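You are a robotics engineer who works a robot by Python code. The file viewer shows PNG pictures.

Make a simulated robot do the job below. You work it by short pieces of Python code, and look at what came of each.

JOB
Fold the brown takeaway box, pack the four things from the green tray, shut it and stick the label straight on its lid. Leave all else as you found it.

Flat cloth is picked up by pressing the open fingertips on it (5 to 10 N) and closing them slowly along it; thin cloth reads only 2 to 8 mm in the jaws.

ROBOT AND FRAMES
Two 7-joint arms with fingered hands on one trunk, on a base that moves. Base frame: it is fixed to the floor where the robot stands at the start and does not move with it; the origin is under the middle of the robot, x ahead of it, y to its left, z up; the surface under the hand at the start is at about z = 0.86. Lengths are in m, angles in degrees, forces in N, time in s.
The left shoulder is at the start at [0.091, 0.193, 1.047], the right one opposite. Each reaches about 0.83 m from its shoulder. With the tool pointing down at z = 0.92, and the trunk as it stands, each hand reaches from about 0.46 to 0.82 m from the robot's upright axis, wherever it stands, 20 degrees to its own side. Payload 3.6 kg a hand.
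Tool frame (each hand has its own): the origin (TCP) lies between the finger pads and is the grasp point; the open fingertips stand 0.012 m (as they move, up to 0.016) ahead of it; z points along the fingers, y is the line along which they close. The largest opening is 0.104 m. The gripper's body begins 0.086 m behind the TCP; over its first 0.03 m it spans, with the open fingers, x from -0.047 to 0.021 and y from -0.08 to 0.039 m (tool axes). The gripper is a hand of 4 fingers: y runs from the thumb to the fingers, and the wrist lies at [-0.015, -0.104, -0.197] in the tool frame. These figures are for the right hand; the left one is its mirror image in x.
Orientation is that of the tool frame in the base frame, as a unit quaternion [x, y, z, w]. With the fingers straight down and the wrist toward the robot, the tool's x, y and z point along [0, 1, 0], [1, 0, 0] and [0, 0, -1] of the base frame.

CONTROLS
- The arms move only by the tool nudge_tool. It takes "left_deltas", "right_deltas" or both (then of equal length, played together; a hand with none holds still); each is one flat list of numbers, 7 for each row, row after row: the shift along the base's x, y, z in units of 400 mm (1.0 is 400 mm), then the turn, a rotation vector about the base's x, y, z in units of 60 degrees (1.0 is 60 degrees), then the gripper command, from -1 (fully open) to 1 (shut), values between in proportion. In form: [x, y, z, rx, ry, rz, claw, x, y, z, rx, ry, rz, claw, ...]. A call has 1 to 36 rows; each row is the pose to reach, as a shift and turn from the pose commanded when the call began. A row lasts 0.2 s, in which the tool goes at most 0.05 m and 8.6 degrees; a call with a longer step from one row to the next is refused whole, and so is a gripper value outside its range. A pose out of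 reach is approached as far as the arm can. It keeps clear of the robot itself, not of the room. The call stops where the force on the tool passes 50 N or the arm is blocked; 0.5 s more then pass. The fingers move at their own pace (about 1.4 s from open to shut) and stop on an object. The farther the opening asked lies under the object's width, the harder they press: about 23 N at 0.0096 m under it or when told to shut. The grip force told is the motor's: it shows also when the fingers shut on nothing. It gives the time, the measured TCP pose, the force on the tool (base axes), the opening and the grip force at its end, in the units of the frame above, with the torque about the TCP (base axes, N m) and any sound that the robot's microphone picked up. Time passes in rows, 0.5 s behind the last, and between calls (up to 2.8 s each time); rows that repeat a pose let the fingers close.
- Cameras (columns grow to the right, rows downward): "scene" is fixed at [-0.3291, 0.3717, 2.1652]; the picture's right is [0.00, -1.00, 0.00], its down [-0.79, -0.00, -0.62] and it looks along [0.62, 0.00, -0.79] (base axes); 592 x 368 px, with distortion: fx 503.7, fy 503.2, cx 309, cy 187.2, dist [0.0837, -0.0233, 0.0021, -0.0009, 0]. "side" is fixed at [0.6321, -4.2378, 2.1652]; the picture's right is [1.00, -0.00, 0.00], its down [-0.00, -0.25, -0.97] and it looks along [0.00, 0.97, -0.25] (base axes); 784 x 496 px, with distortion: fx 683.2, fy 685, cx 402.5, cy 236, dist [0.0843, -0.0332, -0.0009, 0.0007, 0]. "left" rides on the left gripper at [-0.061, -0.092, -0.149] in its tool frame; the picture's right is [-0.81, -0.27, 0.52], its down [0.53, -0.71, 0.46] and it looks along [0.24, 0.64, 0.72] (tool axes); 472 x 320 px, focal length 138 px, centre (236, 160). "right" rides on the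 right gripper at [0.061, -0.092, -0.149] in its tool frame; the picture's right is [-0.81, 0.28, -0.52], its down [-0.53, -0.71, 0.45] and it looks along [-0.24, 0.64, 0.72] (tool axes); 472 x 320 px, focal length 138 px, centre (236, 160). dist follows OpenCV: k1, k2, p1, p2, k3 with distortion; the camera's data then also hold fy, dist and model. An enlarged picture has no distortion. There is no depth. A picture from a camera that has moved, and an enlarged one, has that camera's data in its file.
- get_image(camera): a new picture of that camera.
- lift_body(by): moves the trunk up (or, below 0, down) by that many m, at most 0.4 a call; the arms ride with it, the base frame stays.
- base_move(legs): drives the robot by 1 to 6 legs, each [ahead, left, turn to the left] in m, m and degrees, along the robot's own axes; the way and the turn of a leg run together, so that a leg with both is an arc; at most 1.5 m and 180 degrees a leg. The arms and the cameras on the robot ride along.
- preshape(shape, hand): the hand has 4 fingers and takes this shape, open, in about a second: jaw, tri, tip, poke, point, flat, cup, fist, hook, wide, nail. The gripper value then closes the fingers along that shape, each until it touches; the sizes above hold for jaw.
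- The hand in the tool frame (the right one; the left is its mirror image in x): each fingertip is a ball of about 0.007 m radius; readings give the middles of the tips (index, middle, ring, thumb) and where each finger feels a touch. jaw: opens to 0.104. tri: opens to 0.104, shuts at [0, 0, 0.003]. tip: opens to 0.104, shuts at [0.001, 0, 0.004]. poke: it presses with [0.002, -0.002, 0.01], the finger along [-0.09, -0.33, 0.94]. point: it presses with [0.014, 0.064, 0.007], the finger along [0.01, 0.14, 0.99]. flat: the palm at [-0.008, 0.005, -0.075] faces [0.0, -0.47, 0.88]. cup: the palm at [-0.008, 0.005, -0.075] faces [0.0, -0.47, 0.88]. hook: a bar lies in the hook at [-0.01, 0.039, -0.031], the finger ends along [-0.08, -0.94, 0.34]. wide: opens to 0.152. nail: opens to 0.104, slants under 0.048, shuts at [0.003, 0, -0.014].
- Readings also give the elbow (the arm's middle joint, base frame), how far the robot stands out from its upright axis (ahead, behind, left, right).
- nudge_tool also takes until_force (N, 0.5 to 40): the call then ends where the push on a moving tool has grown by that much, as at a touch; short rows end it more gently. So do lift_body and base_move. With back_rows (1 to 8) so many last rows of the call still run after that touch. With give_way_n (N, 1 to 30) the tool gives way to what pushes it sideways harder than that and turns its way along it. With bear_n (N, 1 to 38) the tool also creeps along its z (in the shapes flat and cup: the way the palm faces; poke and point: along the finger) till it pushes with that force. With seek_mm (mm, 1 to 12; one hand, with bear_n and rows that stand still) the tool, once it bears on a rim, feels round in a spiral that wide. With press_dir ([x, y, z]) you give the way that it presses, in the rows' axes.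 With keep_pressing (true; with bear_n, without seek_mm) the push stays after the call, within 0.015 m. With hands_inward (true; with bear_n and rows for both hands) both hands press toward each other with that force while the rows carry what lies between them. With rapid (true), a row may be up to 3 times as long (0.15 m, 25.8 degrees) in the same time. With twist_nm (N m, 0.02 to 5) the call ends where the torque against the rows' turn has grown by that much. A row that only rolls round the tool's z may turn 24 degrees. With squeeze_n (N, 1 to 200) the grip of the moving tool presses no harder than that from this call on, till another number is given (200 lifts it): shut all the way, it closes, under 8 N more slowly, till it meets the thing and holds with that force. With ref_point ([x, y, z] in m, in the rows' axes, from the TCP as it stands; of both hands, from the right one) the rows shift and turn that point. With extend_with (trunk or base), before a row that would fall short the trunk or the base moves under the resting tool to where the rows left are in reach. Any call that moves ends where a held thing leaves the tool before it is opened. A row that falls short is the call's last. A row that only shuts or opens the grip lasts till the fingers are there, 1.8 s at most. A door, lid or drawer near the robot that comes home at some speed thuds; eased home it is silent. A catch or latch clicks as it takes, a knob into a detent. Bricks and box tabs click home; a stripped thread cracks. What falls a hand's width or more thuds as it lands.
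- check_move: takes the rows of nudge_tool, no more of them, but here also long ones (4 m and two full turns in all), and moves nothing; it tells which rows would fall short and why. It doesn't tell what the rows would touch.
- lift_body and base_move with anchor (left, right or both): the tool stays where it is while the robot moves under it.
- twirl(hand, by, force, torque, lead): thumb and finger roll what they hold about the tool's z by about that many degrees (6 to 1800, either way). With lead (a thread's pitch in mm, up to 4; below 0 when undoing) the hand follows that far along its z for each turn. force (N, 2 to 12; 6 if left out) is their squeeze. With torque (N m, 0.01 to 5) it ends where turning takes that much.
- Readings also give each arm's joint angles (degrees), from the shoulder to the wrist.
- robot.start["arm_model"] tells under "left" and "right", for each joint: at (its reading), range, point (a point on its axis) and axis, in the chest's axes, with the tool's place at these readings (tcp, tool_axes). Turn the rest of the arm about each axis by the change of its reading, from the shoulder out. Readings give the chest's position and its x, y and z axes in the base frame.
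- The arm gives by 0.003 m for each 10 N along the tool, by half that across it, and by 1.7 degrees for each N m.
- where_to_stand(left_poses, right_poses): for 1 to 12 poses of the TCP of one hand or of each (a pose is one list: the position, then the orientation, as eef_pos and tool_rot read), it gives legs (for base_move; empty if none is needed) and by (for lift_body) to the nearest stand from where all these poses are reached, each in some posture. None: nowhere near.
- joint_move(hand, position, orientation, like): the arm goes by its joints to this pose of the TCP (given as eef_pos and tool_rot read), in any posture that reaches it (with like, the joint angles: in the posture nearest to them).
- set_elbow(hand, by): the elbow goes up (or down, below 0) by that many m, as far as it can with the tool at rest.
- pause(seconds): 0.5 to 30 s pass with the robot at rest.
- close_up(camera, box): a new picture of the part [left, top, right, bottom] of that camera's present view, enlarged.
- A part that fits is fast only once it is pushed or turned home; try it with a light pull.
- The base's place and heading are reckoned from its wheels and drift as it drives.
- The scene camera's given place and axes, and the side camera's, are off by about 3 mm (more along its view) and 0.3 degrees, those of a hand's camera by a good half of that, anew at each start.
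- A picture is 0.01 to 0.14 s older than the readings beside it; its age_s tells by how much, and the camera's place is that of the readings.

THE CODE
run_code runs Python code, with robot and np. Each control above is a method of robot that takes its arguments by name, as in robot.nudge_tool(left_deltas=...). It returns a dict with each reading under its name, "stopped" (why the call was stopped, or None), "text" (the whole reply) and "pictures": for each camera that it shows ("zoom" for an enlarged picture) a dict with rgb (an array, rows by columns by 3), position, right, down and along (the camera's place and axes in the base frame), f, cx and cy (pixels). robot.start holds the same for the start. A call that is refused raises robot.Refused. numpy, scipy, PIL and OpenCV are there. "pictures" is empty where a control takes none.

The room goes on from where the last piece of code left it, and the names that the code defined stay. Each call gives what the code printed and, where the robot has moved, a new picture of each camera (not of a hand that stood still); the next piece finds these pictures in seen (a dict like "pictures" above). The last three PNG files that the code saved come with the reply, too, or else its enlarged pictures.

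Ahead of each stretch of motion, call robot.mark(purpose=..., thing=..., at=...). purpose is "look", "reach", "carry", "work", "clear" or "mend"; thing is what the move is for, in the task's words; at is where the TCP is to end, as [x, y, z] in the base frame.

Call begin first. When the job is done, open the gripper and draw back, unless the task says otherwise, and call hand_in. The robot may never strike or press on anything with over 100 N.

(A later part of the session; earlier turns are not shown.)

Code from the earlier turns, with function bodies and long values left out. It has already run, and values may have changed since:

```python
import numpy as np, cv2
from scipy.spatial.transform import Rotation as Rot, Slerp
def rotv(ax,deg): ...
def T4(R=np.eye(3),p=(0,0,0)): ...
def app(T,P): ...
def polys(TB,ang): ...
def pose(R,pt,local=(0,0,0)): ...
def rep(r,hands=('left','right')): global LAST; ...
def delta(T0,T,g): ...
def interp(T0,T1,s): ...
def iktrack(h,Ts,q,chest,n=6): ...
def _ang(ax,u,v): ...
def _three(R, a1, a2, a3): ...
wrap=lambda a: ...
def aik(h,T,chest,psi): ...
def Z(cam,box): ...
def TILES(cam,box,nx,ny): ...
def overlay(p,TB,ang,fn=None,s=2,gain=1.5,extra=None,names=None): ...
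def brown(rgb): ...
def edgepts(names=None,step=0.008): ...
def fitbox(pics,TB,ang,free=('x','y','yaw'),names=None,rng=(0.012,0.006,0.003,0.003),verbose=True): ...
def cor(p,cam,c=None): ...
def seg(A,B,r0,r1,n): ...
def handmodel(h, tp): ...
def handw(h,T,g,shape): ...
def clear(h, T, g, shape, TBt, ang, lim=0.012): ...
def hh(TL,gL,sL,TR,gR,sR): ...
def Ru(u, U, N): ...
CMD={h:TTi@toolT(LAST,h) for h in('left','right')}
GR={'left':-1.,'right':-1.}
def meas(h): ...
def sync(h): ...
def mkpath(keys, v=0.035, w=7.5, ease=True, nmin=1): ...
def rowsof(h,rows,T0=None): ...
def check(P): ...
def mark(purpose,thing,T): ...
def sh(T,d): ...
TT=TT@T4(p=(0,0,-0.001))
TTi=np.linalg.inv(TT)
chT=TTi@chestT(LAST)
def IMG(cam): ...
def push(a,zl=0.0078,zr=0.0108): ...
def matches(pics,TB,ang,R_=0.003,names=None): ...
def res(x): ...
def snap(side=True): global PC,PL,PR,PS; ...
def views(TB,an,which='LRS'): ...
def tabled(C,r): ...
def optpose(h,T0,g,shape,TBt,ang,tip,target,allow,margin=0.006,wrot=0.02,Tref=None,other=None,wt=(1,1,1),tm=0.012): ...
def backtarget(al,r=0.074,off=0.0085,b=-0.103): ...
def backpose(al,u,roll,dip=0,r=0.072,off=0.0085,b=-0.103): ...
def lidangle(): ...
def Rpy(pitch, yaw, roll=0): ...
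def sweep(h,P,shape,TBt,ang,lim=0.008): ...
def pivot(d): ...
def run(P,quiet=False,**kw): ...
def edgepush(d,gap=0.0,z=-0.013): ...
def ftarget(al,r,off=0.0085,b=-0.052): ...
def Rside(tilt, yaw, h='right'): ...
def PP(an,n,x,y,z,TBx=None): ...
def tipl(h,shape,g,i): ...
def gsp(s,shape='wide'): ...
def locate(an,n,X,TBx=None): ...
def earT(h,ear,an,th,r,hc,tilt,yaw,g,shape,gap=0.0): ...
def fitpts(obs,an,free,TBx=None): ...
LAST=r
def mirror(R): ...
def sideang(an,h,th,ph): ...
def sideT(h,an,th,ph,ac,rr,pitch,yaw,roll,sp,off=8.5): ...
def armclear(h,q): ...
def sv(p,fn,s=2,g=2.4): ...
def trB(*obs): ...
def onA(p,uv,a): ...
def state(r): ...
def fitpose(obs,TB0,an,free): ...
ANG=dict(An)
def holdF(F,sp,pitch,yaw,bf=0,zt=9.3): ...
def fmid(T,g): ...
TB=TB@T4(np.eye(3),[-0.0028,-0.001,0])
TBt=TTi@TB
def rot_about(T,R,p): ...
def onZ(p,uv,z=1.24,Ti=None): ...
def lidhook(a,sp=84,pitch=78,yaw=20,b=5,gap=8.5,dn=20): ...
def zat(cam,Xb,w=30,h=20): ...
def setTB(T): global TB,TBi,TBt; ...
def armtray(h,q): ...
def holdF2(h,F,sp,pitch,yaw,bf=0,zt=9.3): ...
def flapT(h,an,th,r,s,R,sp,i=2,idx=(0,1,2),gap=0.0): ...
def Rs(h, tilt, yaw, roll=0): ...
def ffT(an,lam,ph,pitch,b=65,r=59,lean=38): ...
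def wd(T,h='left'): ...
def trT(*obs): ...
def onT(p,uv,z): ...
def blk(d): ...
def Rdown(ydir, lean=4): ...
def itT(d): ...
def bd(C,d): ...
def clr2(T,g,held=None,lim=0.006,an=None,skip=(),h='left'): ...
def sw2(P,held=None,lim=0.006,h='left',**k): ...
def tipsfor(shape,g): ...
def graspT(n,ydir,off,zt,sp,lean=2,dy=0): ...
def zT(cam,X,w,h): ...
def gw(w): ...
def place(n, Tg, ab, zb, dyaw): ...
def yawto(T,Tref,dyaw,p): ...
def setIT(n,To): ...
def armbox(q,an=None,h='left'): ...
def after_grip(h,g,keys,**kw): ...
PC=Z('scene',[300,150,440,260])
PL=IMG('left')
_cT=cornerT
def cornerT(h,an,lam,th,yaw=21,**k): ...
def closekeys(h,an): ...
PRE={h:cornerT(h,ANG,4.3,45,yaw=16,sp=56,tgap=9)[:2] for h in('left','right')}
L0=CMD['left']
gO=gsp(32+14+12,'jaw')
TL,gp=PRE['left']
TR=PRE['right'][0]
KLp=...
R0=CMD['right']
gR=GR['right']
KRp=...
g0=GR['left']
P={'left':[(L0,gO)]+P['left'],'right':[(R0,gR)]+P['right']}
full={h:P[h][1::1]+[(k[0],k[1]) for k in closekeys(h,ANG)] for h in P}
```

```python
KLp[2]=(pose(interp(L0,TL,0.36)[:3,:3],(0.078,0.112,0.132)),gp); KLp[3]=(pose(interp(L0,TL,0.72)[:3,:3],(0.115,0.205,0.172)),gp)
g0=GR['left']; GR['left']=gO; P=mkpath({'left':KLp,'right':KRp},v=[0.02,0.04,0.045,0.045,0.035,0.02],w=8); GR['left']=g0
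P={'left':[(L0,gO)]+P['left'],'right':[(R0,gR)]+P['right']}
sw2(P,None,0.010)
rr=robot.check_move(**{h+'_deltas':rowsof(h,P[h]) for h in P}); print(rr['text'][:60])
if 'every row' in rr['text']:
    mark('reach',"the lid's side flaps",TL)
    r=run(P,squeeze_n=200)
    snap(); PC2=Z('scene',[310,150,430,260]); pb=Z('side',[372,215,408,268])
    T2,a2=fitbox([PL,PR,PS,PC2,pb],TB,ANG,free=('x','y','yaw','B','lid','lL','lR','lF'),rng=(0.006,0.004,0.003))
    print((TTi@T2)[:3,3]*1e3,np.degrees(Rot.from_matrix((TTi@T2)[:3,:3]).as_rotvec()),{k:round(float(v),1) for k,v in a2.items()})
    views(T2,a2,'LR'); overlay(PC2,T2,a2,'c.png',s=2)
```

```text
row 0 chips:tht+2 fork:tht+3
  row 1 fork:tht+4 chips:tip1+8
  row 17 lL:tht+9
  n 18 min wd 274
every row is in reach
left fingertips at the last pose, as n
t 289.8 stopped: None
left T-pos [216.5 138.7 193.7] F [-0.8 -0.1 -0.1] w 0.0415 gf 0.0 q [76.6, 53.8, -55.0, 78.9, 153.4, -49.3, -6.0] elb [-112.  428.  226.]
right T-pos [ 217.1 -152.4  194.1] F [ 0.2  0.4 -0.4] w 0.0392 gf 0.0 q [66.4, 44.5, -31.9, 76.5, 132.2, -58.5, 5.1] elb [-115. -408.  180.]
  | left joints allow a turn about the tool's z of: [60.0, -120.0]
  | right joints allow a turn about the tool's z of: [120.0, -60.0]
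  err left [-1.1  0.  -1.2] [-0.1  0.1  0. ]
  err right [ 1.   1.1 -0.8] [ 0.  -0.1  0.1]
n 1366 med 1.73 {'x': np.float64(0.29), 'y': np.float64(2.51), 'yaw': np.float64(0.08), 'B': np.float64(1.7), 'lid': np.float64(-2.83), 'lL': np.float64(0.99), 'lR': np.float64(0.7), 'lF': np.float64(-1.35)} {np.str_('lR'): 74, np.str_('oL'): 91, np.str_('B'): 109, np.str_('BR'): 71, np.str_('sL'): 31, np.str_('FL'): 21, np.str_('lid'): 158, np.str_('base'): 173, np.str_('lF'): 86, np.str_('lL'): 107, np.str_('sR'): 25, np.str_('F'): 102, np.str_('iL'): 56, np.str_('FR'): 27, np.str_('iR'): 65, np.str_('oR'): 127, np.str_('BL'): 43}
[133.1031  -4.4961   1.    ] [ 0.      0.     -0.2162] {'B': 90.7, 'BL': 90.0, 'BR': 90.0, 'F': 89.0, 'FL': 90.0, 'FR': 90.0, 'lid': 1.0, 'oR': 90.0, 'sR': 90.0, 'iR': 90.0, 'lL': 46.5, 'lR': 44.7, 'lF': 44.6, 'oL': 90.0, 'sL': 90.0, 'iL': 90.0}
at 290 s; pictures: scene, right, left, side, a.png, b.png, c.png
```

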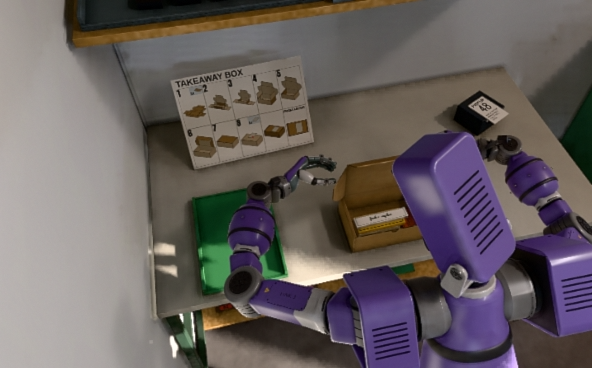

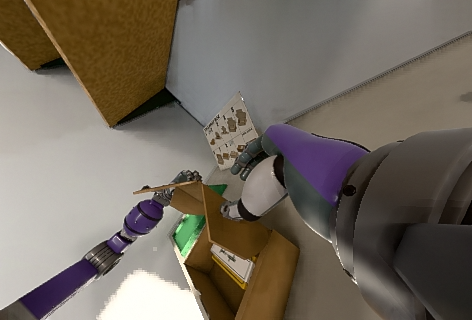

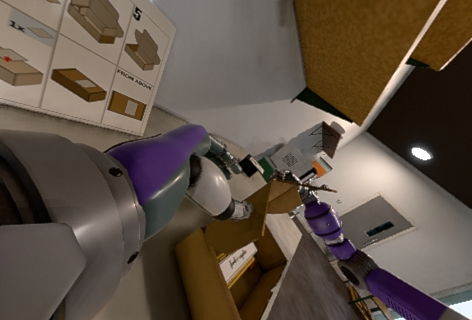

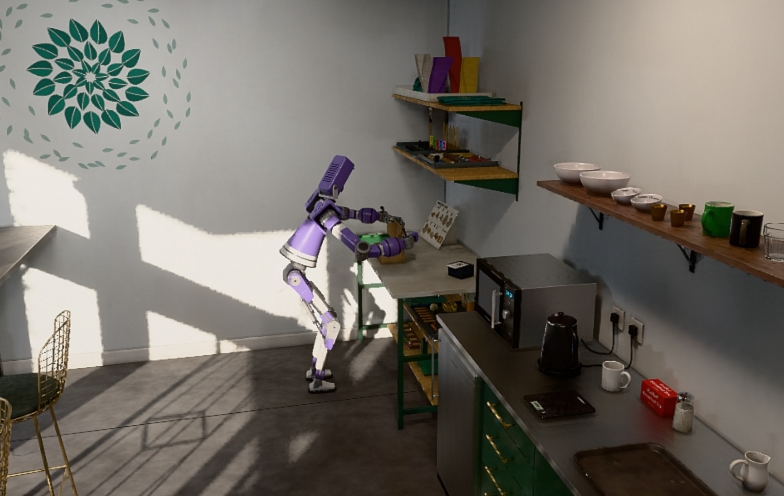

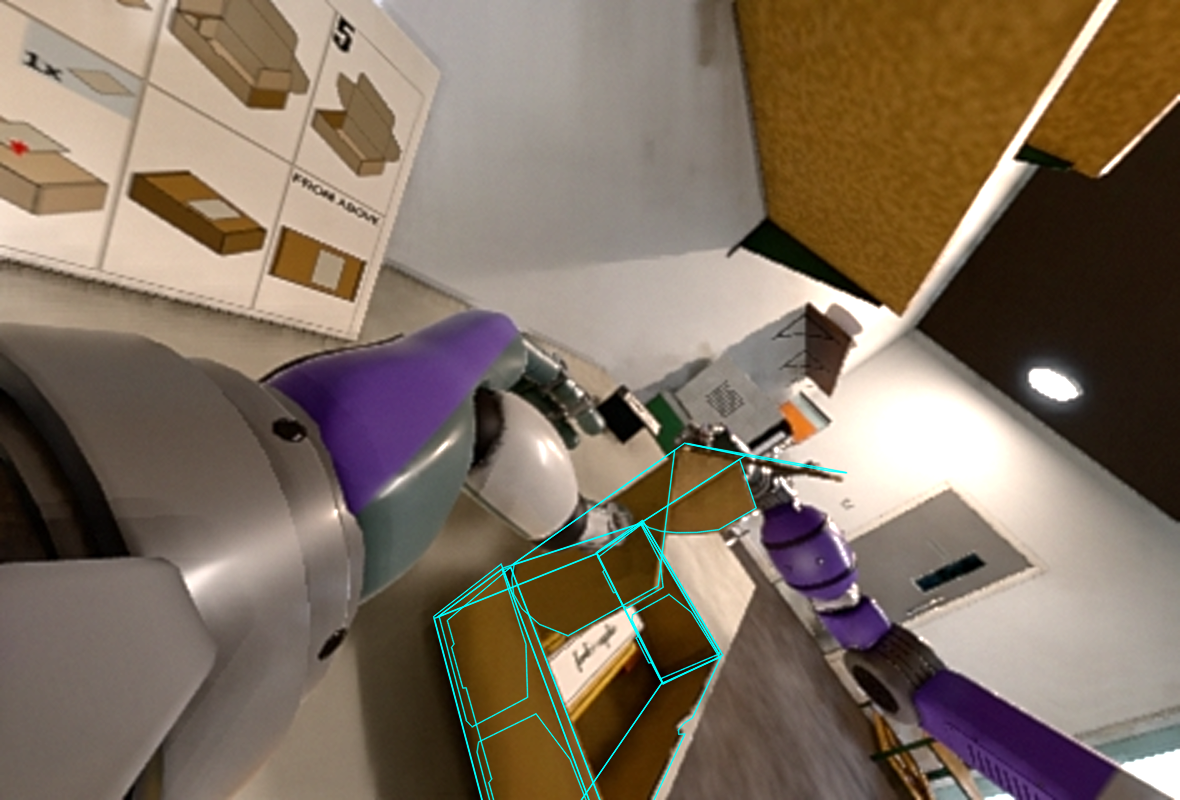

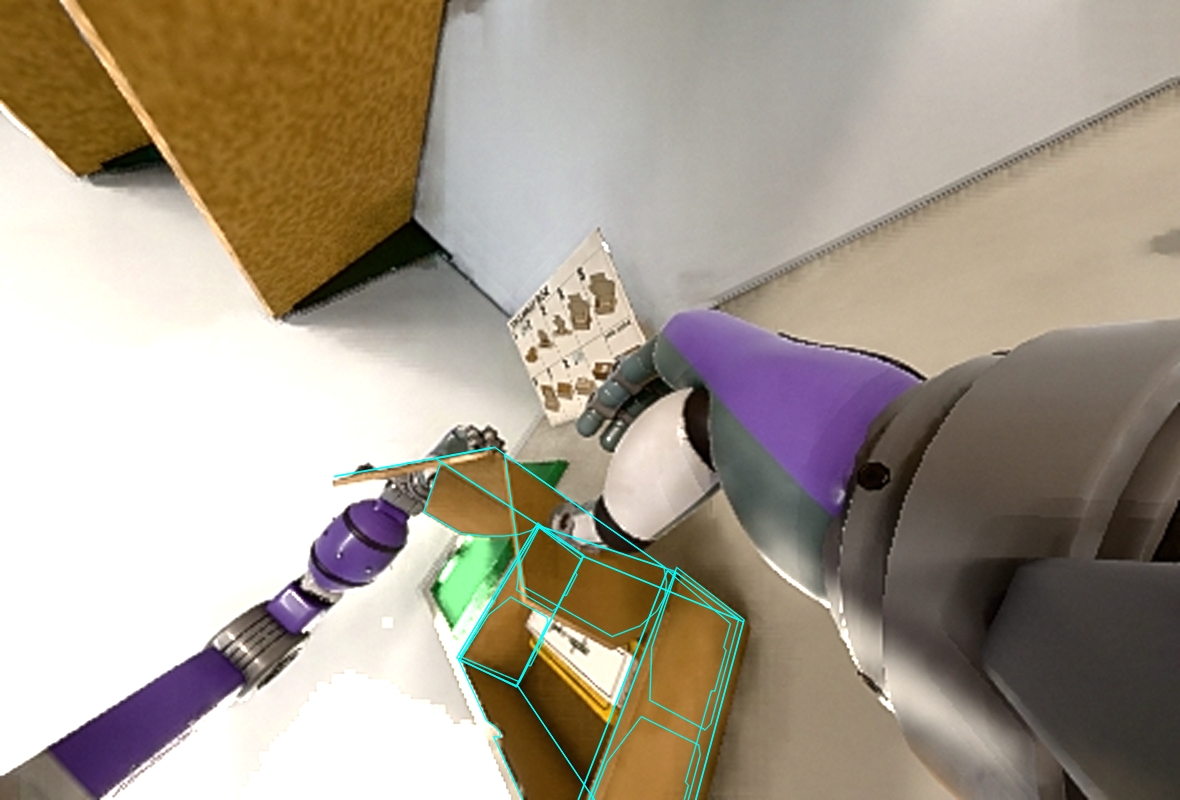

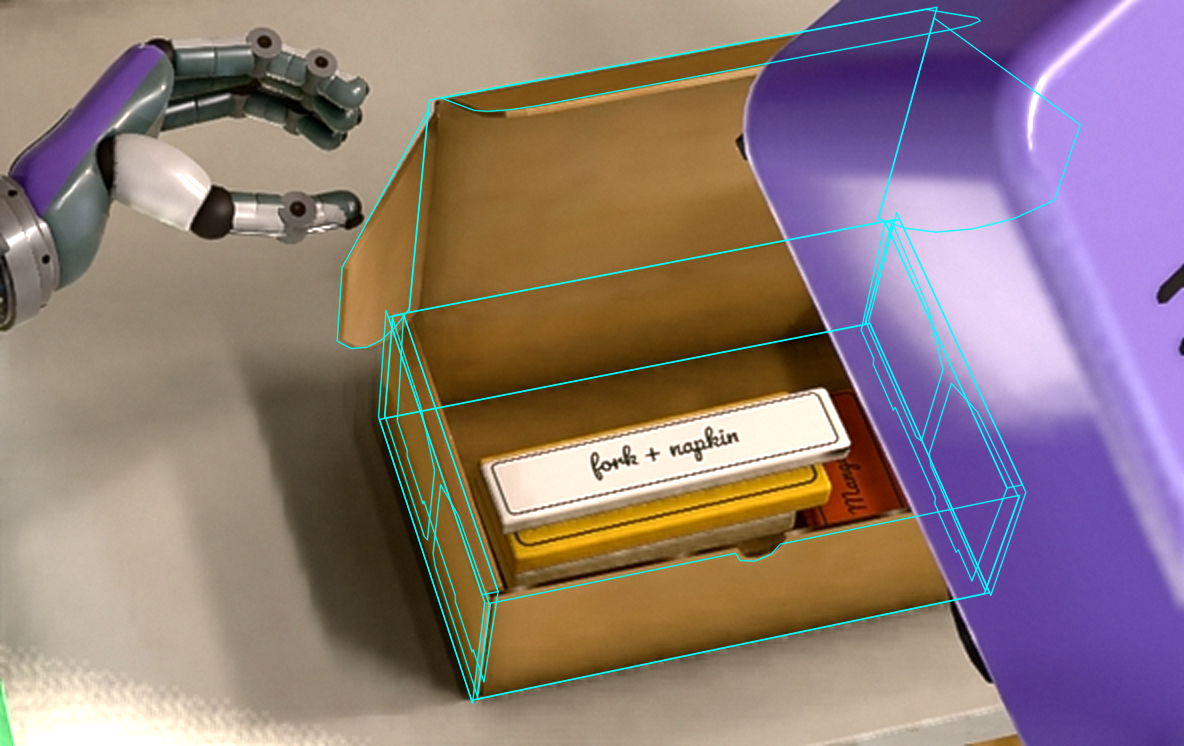

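```python
setTB(TT@T4(rotv((0,0,1),-0.22),np.array([.1331,-.0053,.001]))); ANG.update(B=89.7,lid=2.5,F=90,lL=46,lR=44.7,lF=46)
KC={h:closekeys(h,ANG) for h in('left','right')}
P=mkpath({h:[(k[0],k[1]) for k in KC[h][:4]] for h in KC},v=0.011,w=6)
mark('work',"fold the lid's side flaps in",KC['left'][3][0])
r=run(P); print(r['left_fingertips'],r['right_fingertips'])
snap(); PC2=Z('scene',[310,150,430,260]); pb=Z('side',[372,215,408,268])
T2,a2=fitbox([PL,PR,PS,PC2,pb],TB,dict(ANG,lL=96,lR=96,lid=4),free=('x','y','yaw','lid','lL','lR','lF'),rng=(0.006,0.004,0.003))
print((TTi@T2)[:3,3]*1e3,np.degrees(Rot.from_matrix((TTi@T2)[:3,:3]).as_rotvec()),{k:round(float(v),1) for k,v in a2.items()})
views(T2,a2,'LR'); overlay(PC2,T2,a2,'c.png',s=2)
```

```text
t 291.5 stopped: None
left T-pos [188.8 102.2 193.7] F [ 0.4  3.3 -0.2] w 0.0384 gf 0.0 q [70.7, 50.4, -46.7, 84.6, 143.7, -50.7, 0.5] elb [-111.  415.  202.]
right T-pos [ 189.9 -114.2  193.9] F [-0.3 -2.5 -0.2] w 0.0386 gf 0.1 q [65.4, 43.5, -33.6, 82.5, 130.9, -58.0, 7.3] elb [-117. -398.  171.]
  | left_touch: [-, -, -, [-0.0033, -0.0264, 0.0108]]
  | right_touch: [-, -, -, [0.0009, -0.026, 0.0104]]
  | left joints allow a turn about the tool's z of: [80.0, -130.0]
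  | right joints allow a turn about the tool's z of: [120.0, -70.0]
  err left [-1.3 -0.2  0.3] [-0.3  0.3 -0.1]
  err right [ 0.6 -0.9  0.5] [ 0.  -0.1  0.5]
[[-0.0062, 0.0246, 0.0041], [0.0113, 0.027, 0.0045], [0.027, 0.0272, -0.0002], [0.0003, -0.025, 0.0038]] [[0.0066, 0.0272, 0.0036], [-0.0111, 0.0263, 0.0043], [-0.0281, 0.0275, 0.0005], [-0.0003, -0.0282, 0.003]]
n 1304 med 1.54 {'x': np.float64(-7.48), 'y': np.float64(0.3), 'yaw': np.float64(-0.52), 'lid': np.float64(1.28), 'lL': np.float64(-5.19), 'lR': np.float64(-0.76), 'lF': np.float64(-0.38)} {np.str_('lR'): 57, np.str_('oL'): 66, np.str_('B'): 90, np.str_('sL'): 32, np.str_('BR'): 57, np.str_('lid'): 177, np.str_('FL'): 15, np.str_('base'): 170, np.str_('lF'): 135, np.str_('lL'): 117, np.str_('sR'): 27, np.str_('F'): 104, np.str_('iL'): 34, np.str_('FR'): 34, np.str_('iR'): 55, np.str_('oR'): 108, np.str_('BL'): 26}
[125.618   -4.9702   1.    ] [ 0.      0.     -0.7374] {'B': 89.7, 'BL': 90.0, 'BR': 90.0, 'F': 90.0, 'FL': 90.0, 'FR': 90.0, 'lid': 5.3, 'oR': 90.0, 'sR': 90.0, 'iR': 90.0, 'lL': 90.8, 'lR': 95.2, 'lF': 45.6, 'oL': 90.0, 'sL': 90.0, 'iL': 90.0}
at 292 s; pictures: scene, right, left, side, a.png, b.png, c.png
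```

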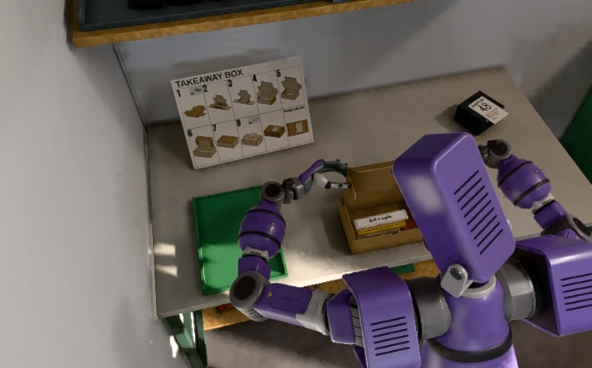

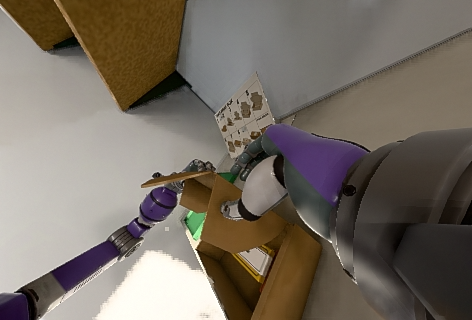

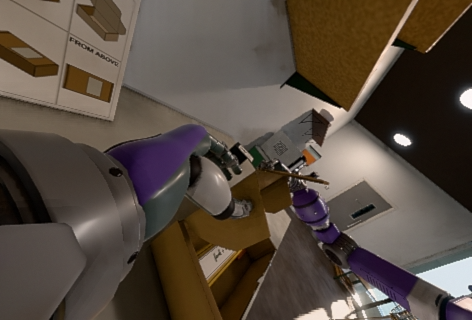

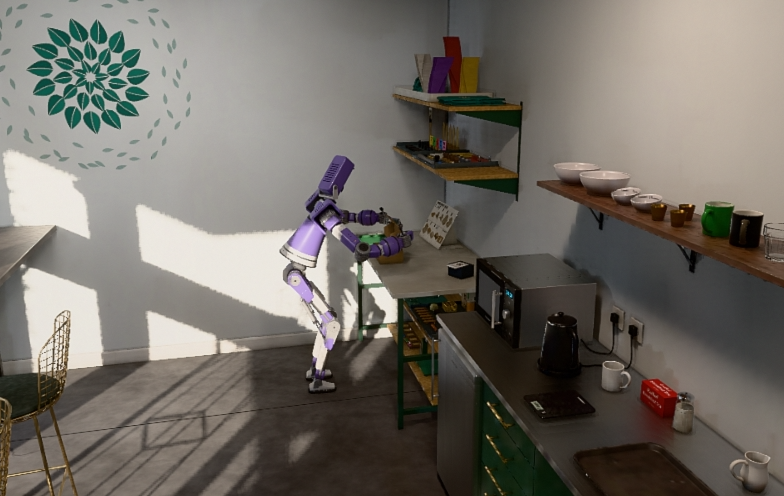

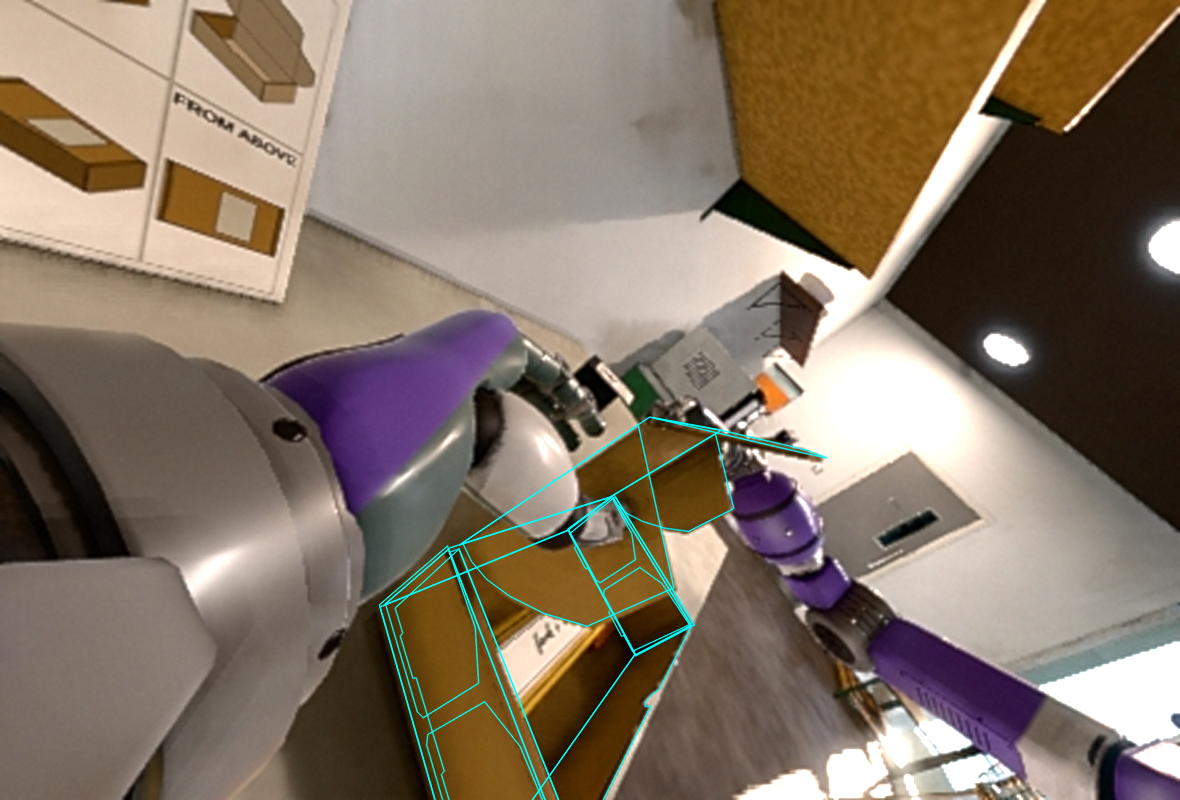

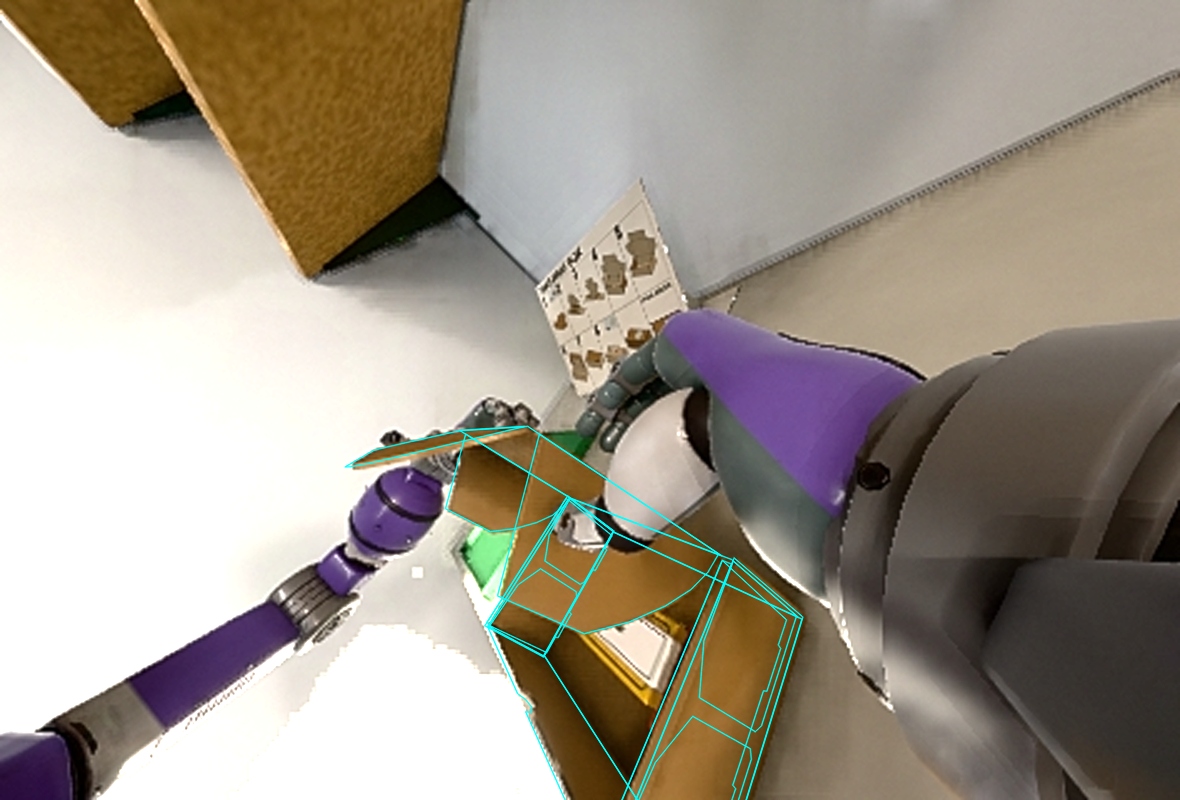

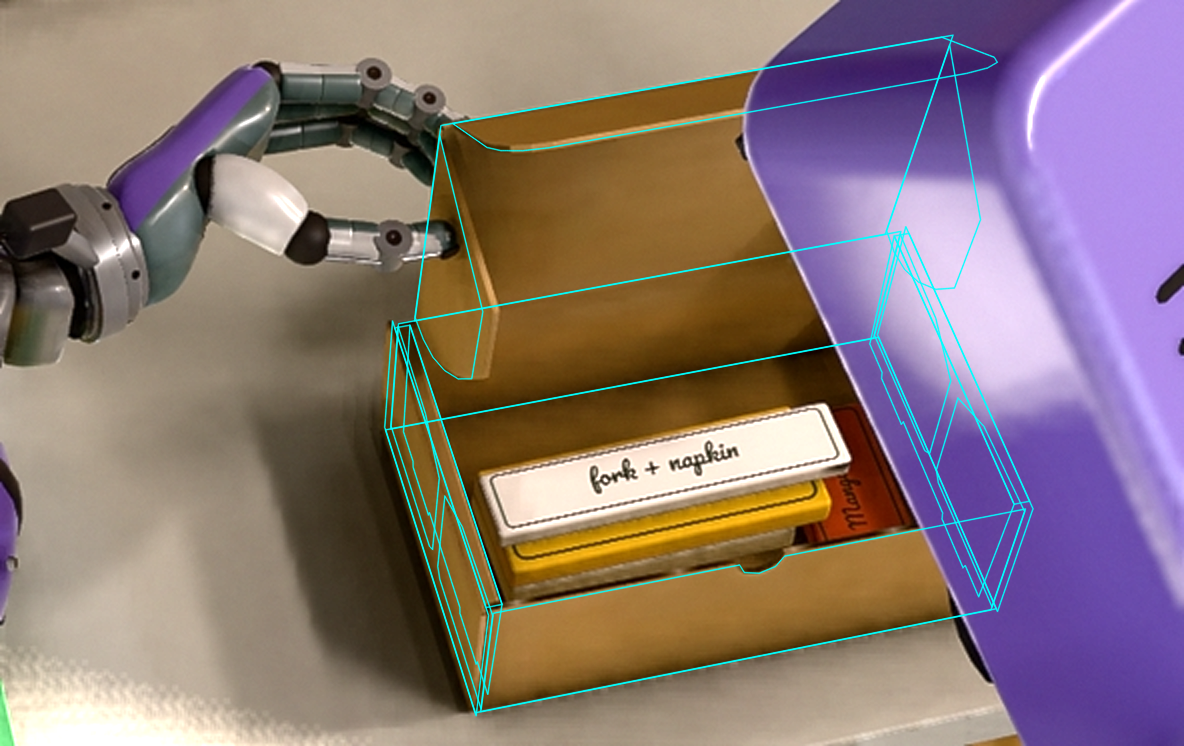

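```python
setTB(T2); ANG.update(lid=5.3,lL=96,lR=96,lF=45.6)
snap(); views(TB,ANG,'LRS')
```

```text
at 292 s; pictures: a.png, b.png, c.png
```

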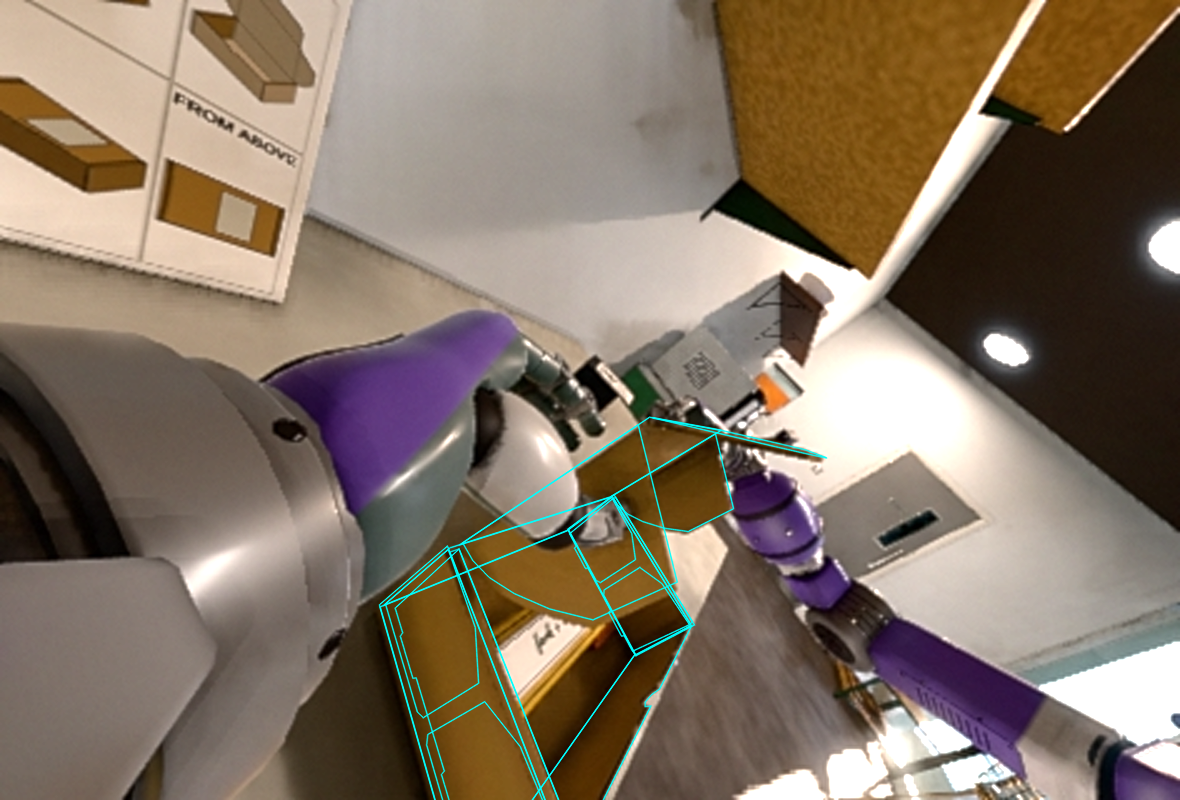

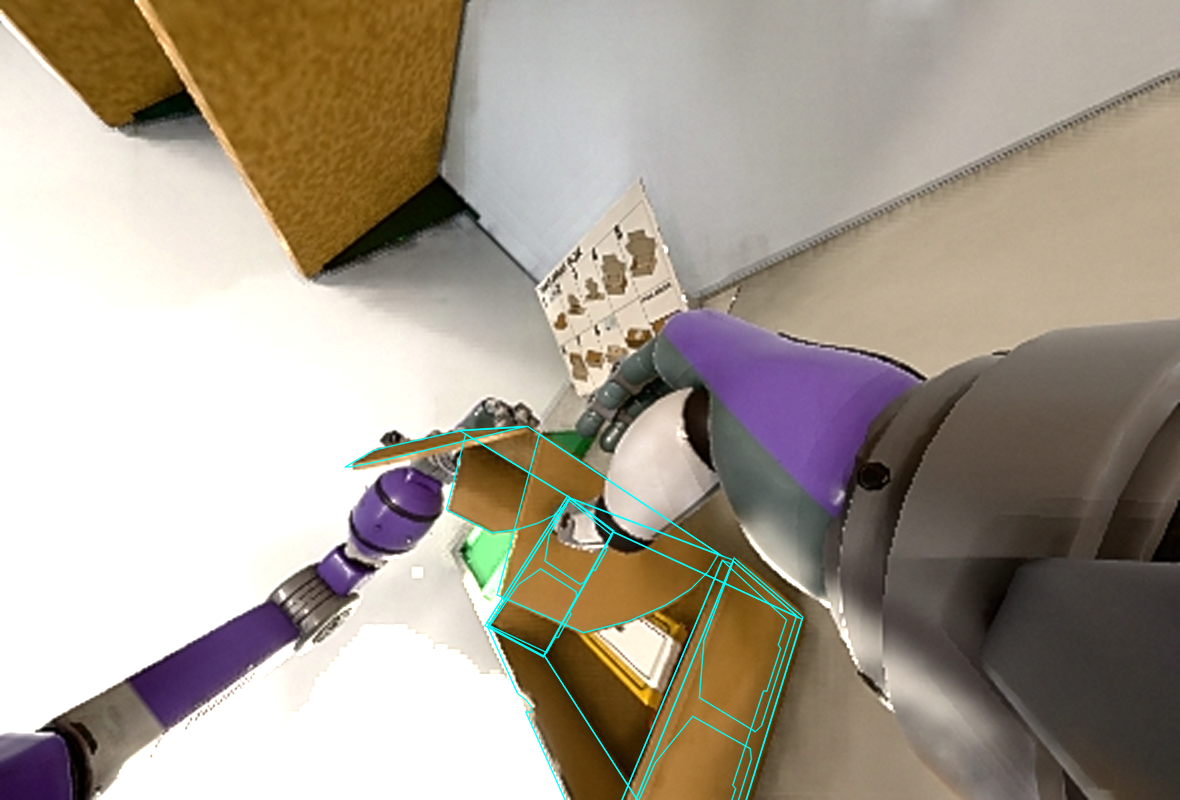

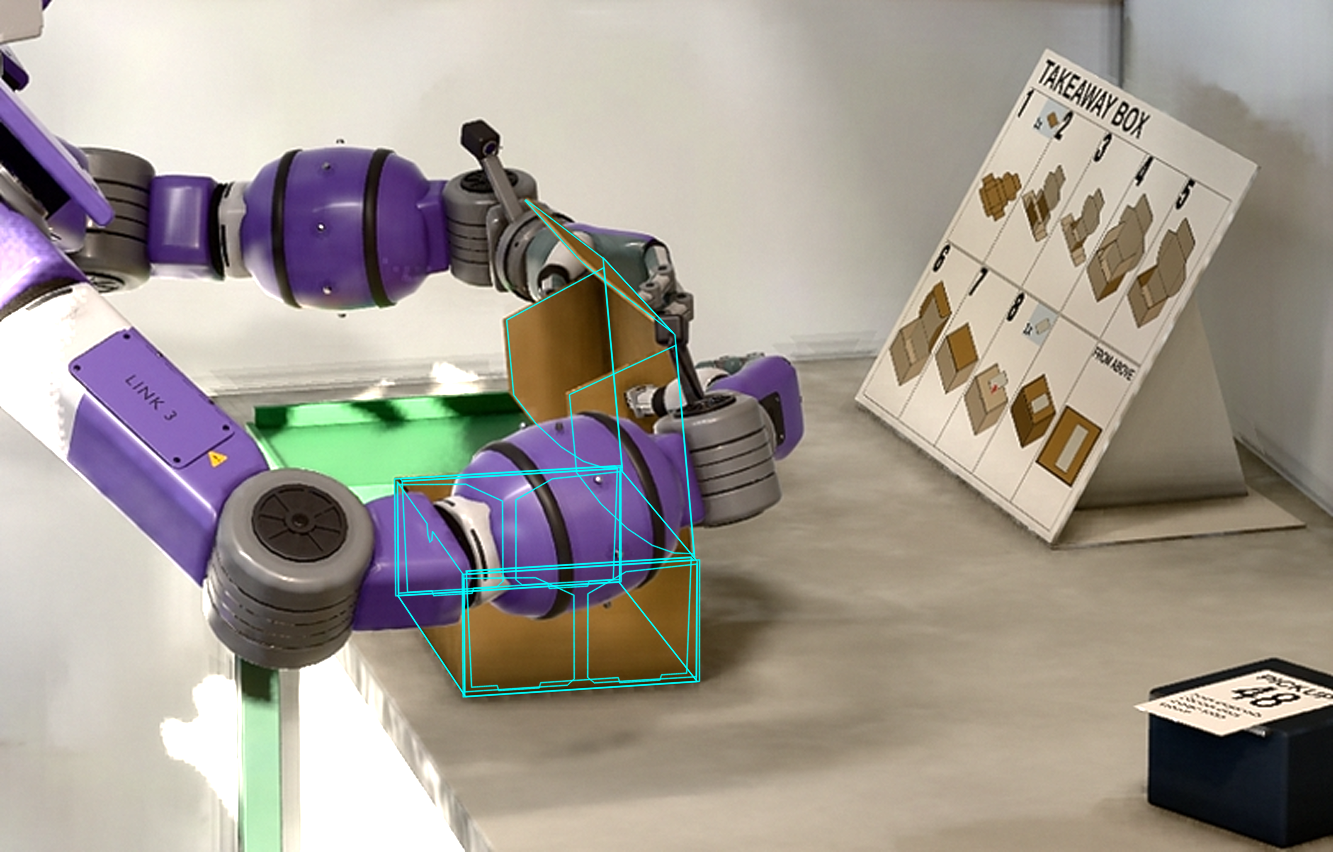

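```python
p=Z('left',[0,0,150,125]); sv(p,'a.png',1.5,1.2)
p=Z('side',[415,222,448,250]); sv(p,'b.png',1.5,1.2)
for h in ('left','right'):
    C,rr,Lb=handw(h,meas(h),GR[h],'jaw')
    tp=app(meas(h),np.array([tipl(h,'jaw',GR[h],j) for j in range(4)]))
    print(h,GR[h],locate(ANG,'lid',tp).round(1).tolist(), (CMD[h][:3,3]*1e3).round(1))
    for T,g,a,sp in closekeys(h,ANG)[3:]:
        print('  ',(T[:3,3]*1e3).round(1),round(g,3),round(sp,1),a['lid'],clear(h,T,g,'jaw',TBt,a,0.008),int(wd(T,h)))
```

```text
left 0.26261472986549095 [[275.2, 94.1, -17.3], [258.3, 96.3, -17.6], [241.9, 102.2, -19.2], [271.1, 114.5, 32.0]] [190.1 102.3 193.4]
   [178.1 102.2 192.2] 0.263 53.2 6.3 lid:tip0+0 lL:tht+1 lid:tip1+1 lid:tip2+3 lL:tip2+6 475
   [164.3 102.4 184.8] 0.263 53.2 14 lid:tip0+0 lL:tht+1 lid:tip1+1 lid:tip2+3 lL:tip2+6 465
   [145.1 102.1 171.6] 0.255 53.6 26 lid:tip0+0 lL:tht+1 lid:tip1+1 lid:tip2+4 lL:tip2+7 457
   [125.2 101.8 154.6] 0.247 54.0 40 lid:tip0+0 lL:tht+1 lid:tip1+1 lid:tip2+4 lL:tip2+8 450
   [109.2 101.5 134. ] 0.238 54.4 54 lid:tip0+0 lL:tht+1 lid:tip1+1 lid:tip2+4 450
right 0.2626147298654915 [[275.2, -94.0, -20.8], [258.3, -96.2, -21.2], [242.0, -102.1, -23.2], [270.8, -115.7, 27.9]] [ 189.2 -113.4  193.4]
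   [ 175.4 -113.5  192.2] 0.263 53.2 6.3 lid:tip0+0 lR:tht+1 lid:tip1+1 lid:tip2+3 lR:tip2+6 471
   [ 161.5 -113.3  184.8] 0.263 53.2 14 lid:tip0+0 lR:tht+1 lid:tip1+1 lid:tip2+3 lR:tip2+6 461
   [ 142.4 -112.5  171.6] 0.255 53.6 26 lid:tip0+0 lR:tht+1 lid:tip1+1 lid:tip2+4 lR:tip2+7 452
   [ 122.5 -111.7  154.6] 0.247 54.0 40 lid:tip0+0 lR:tht+1 lid:tip1+1 lid:tip2+4 lR:tip2+8 446
   [ 106.5 -111.   134. ] 0.238 54.4 54 lid:tip0+0 lR:tht+1 lid:tip1+1 lid:tip2+4 446
at 292 s; pictures: a.png, b.png
```

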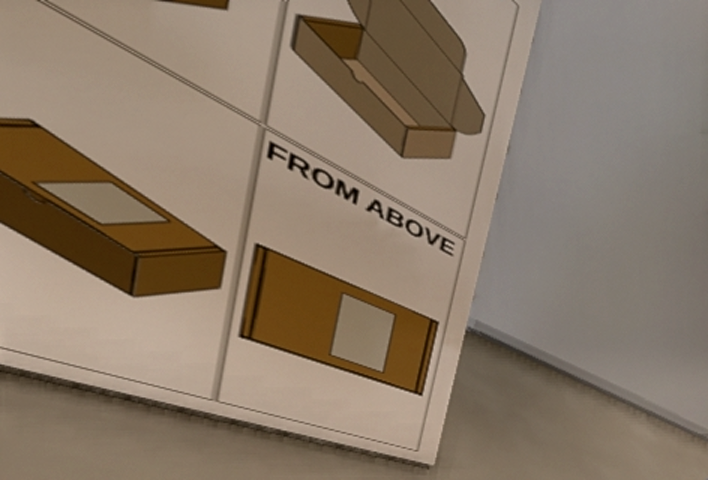

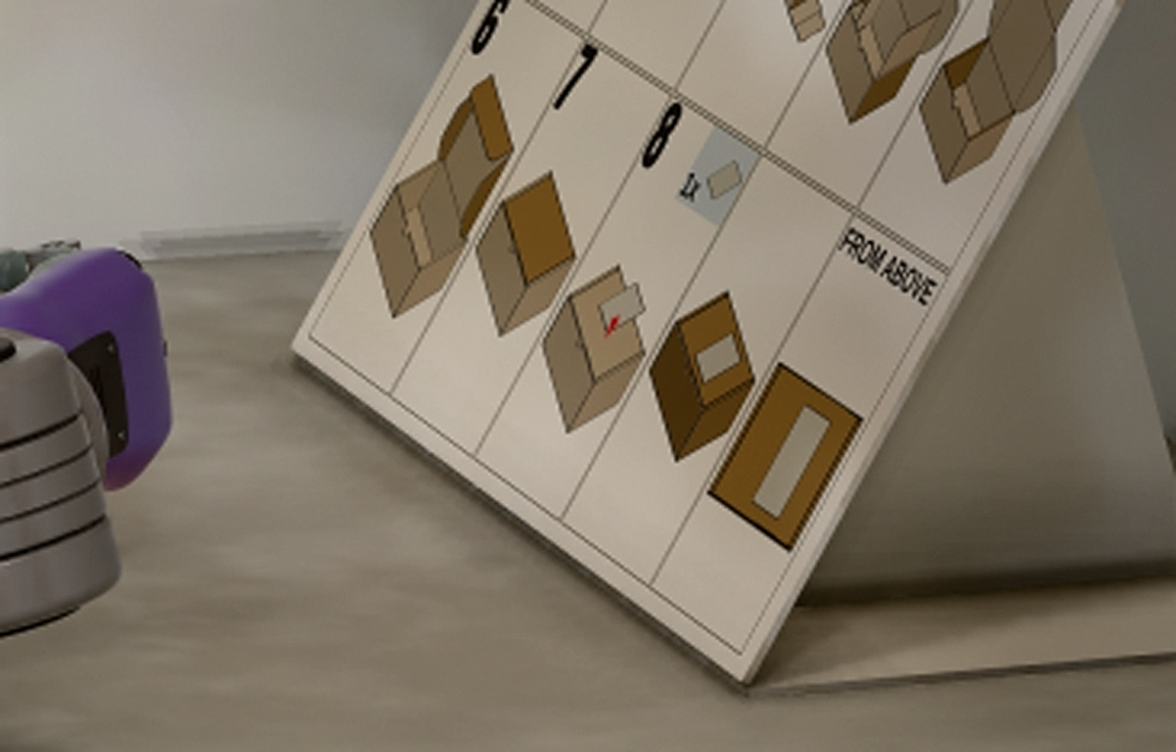

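```python
for lam in (10,14,26,40,46,52,58,66):
    a=dict(ANG,lid=lam,lL=92)
    Pq=polys(np.eye(4),a)['lL']*1e3
    print(lam,[(int(x),int(z)) for x,y,z in Pq if z<90])
SP=53.2
def swingkeys(h,ks):
    dt=31.3 if h=='left' else 27.2; th=97.5 if h=='left' else 96.4
    return [cornerT(h,ANG,lam,th,st=st,dt=dt,yaw=yw,sp=SP) for lam,st,yw in ks]
ks=[(14,109.5,21),(27,107,22),(40,107,23),(52,107.5,24)]
for h in ('left','right'):
    print(h,(CMD[h][:3,3]*1e3).round(1),(swingkeys(h,[(5.3,113,21)])[0][0][:3,3]*1e3).round(1),np.degrees(Rot.from_matrix(swingkeys(h,[(5.3,113,21)])[0][0][:3,:3]@CMD[h][:3,:3].T).as_rotvec()).round(1))
    for T,g,a,sp in swingkeys(h,ks):
        print('  ',(T[:3,3]*1e3).round(1),round(g,3),a['lid'],clear(h,T,g,'jaw',TBt,a,0.012),int(wd(T,h)),(app(T,np.array([.015 if h=='left' else -.015,-.104,-.197]))*1e3).round())
```

```text
10 [(76, 83), (63, 83), (48, 88)]
14 [(76, 83), (63, 82), (48, 86)]
26 [(76, 83), (63, 79), (48, 80), (29, 85)]
40 [(75, 83), (64, 76), (49, 72), (29, 73), (5, 77), (-20, 86)]
46 [(75, 82), (64, 75), (50, 70), (30, 68), (5, 70), (-20, 76)]
52 [(75, 82), (65, 73), (51, 67), (32, 63), (7, 62), (-19, 66)]
58 [(74, 82), (66, 72), (52, 64), (34, 58), (9, 55), (-17, 56), (-61, 84)]
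66 [(74, 82), (67, 71), (55, 61), (37, 53), (13, 46), (-12, 43), (-60, 64)]
left [190.1 102.3 193.4] [188.5 102.1 194.4] [-0.  -1.8 -0.5]
   [172.5 102.3 187.3] 0.262 14 lL:tht+1 lid:tip0+9 lid:tip1+10 472 [147. 324. 193.]
   [150.6 102.2 175.2] 0.262 27 lL:tht+1 lid:tip0+8 lid:tip1+9 lid:tip2+12 460 [128. 324. 176.]
   [130.9 102.  160.6] 0.262 40 lL:tht+1 lid:tip0+8 lid:tip1+9 lid:tip2+12 453 [111. 324. 158.]
   [115.7 101.7 143.8] 0.262 52 lL:tht+1 lid:tip0+8 lid:tip1+9 lid:tip2+11 450 [ 99. 324. 140.]
right [ 189.2 -113.4  193.4] [ 189.9 -114.8  194.8] [-0.  -1.8 -0.5]
   [ 173.7 -114.6  188.3] 0.262 14 lR:tht+1 471 [ 142. -336.  194.]
   [ 151.5 -113.8  177. ] 0.262 27 lR:tht+1 459 [ 123. -335.  178.]
   [ 131.3 -113.1  163.3] 0.262 40 lR:tht+1 450 [ 106. -335.  161.]
   [ 115.5 -112.5  147.1] 0.262 52 lR:tht+1 lid:tip0+12 447 [  94. -335.  143.]
at 292 s; pictures: none, as the robot has not moved
```

```python
def swingkeys(h,ks):
    dt=31.3 if h=='left' else 27.2; th=97.5 if h=='left' else 98.5
    return [(cornerT(h,ANG,lam,th,st=st,dt=dt,yaw=yw,sp=SP)[0],GR[h]) for lam,st,yw in ks]
K={h:swingkeys(h,[(10,110.5,21),(18,108.5,21.3),(28,107,22)]) for h in ('left','right')}
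P=mkpath(K,v=0.008,w=3)
check(P)
mark('work','box lid',K['right'][-1][0])
r=run(P)
snap()
T2,a2=fitbox([PL,PR,PS,PC],TB,dict(ANG,lid=28),free=('x','y','yaw','lid','lL','lR','lF'))
print((TTi@T2)[:3,3]*1e3)
views(T2,a2,'LRS')
```

```text
10 rows: ['every row is in reach']
t 294.1 stopped: None
left T-pos [148.8 101.6 173.2] F [1.1 2.4 2.1] w 0.0397 gf 5.0 q [55.1, 48.6, -31.9, 91.8, 142.5, -51.6, -25.4] elb [-149.  411.  165.]
right T-pos [ 149.9 -112.2  177.1] F [ 0.8 -2.1  0.6] w 0.0387 gf 0.0 q [52.4, 43.3, -23.7, 91.7, 132.7, -55.3, -18.9] elb [-157. -402.  143.]
  | left_touch: [[-0.007, 0.0222, 0.0062], -, -, [-0.0017, -0.028, 0.0107]]
  | right_touch: [[0.0067, 0.0207, 0.0059], -, -, [0.0018, -0.027, 0.0109]]
  | left joints allow a turn about the tool's z of: [80.0, -180.0]
  | right joints allow a turn about the tool's z of: [180.0, -80.0]
  err left [-0.2 -0.6 -1. ] [-0.2  0.2 -0. ]
  err right [0.2 0.6 1. ] [-0.3  0.1 -0.1]
n 983 med 3.13 {'x': np.float64(-5.4), 'y': np.float64(5.36), 'yaw': np.float64(2.04), 'lid': np.float64(-1.77), 'lL': np.float64(29.66), 'lR': np.float64(29.57), 'lF': np.float64(73.3)} {np.str_('lR'): 35, np.str_('oL'): 85, np.str_('B'): 74, np.str_('BR'): 40, np.str_('sL'): 25, np.str_('lid'): 85, np.str_('FL'): 32, np.str_('base'): 114, np.str_('lF'): 97, np.str_('lL'): 64, np.str_('sR'): 15, np.str_('F'): 83, np.str_('iL'): 59, np.str_('FR'): 23, np.str_('iR'): 43, np.str_('oR'): 68, np.str_('BL'): 41}
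[120.289    0.4609   1.    ]
at 294 s; pictures: scene, right, left, side, a.png, b.png, c.png
```

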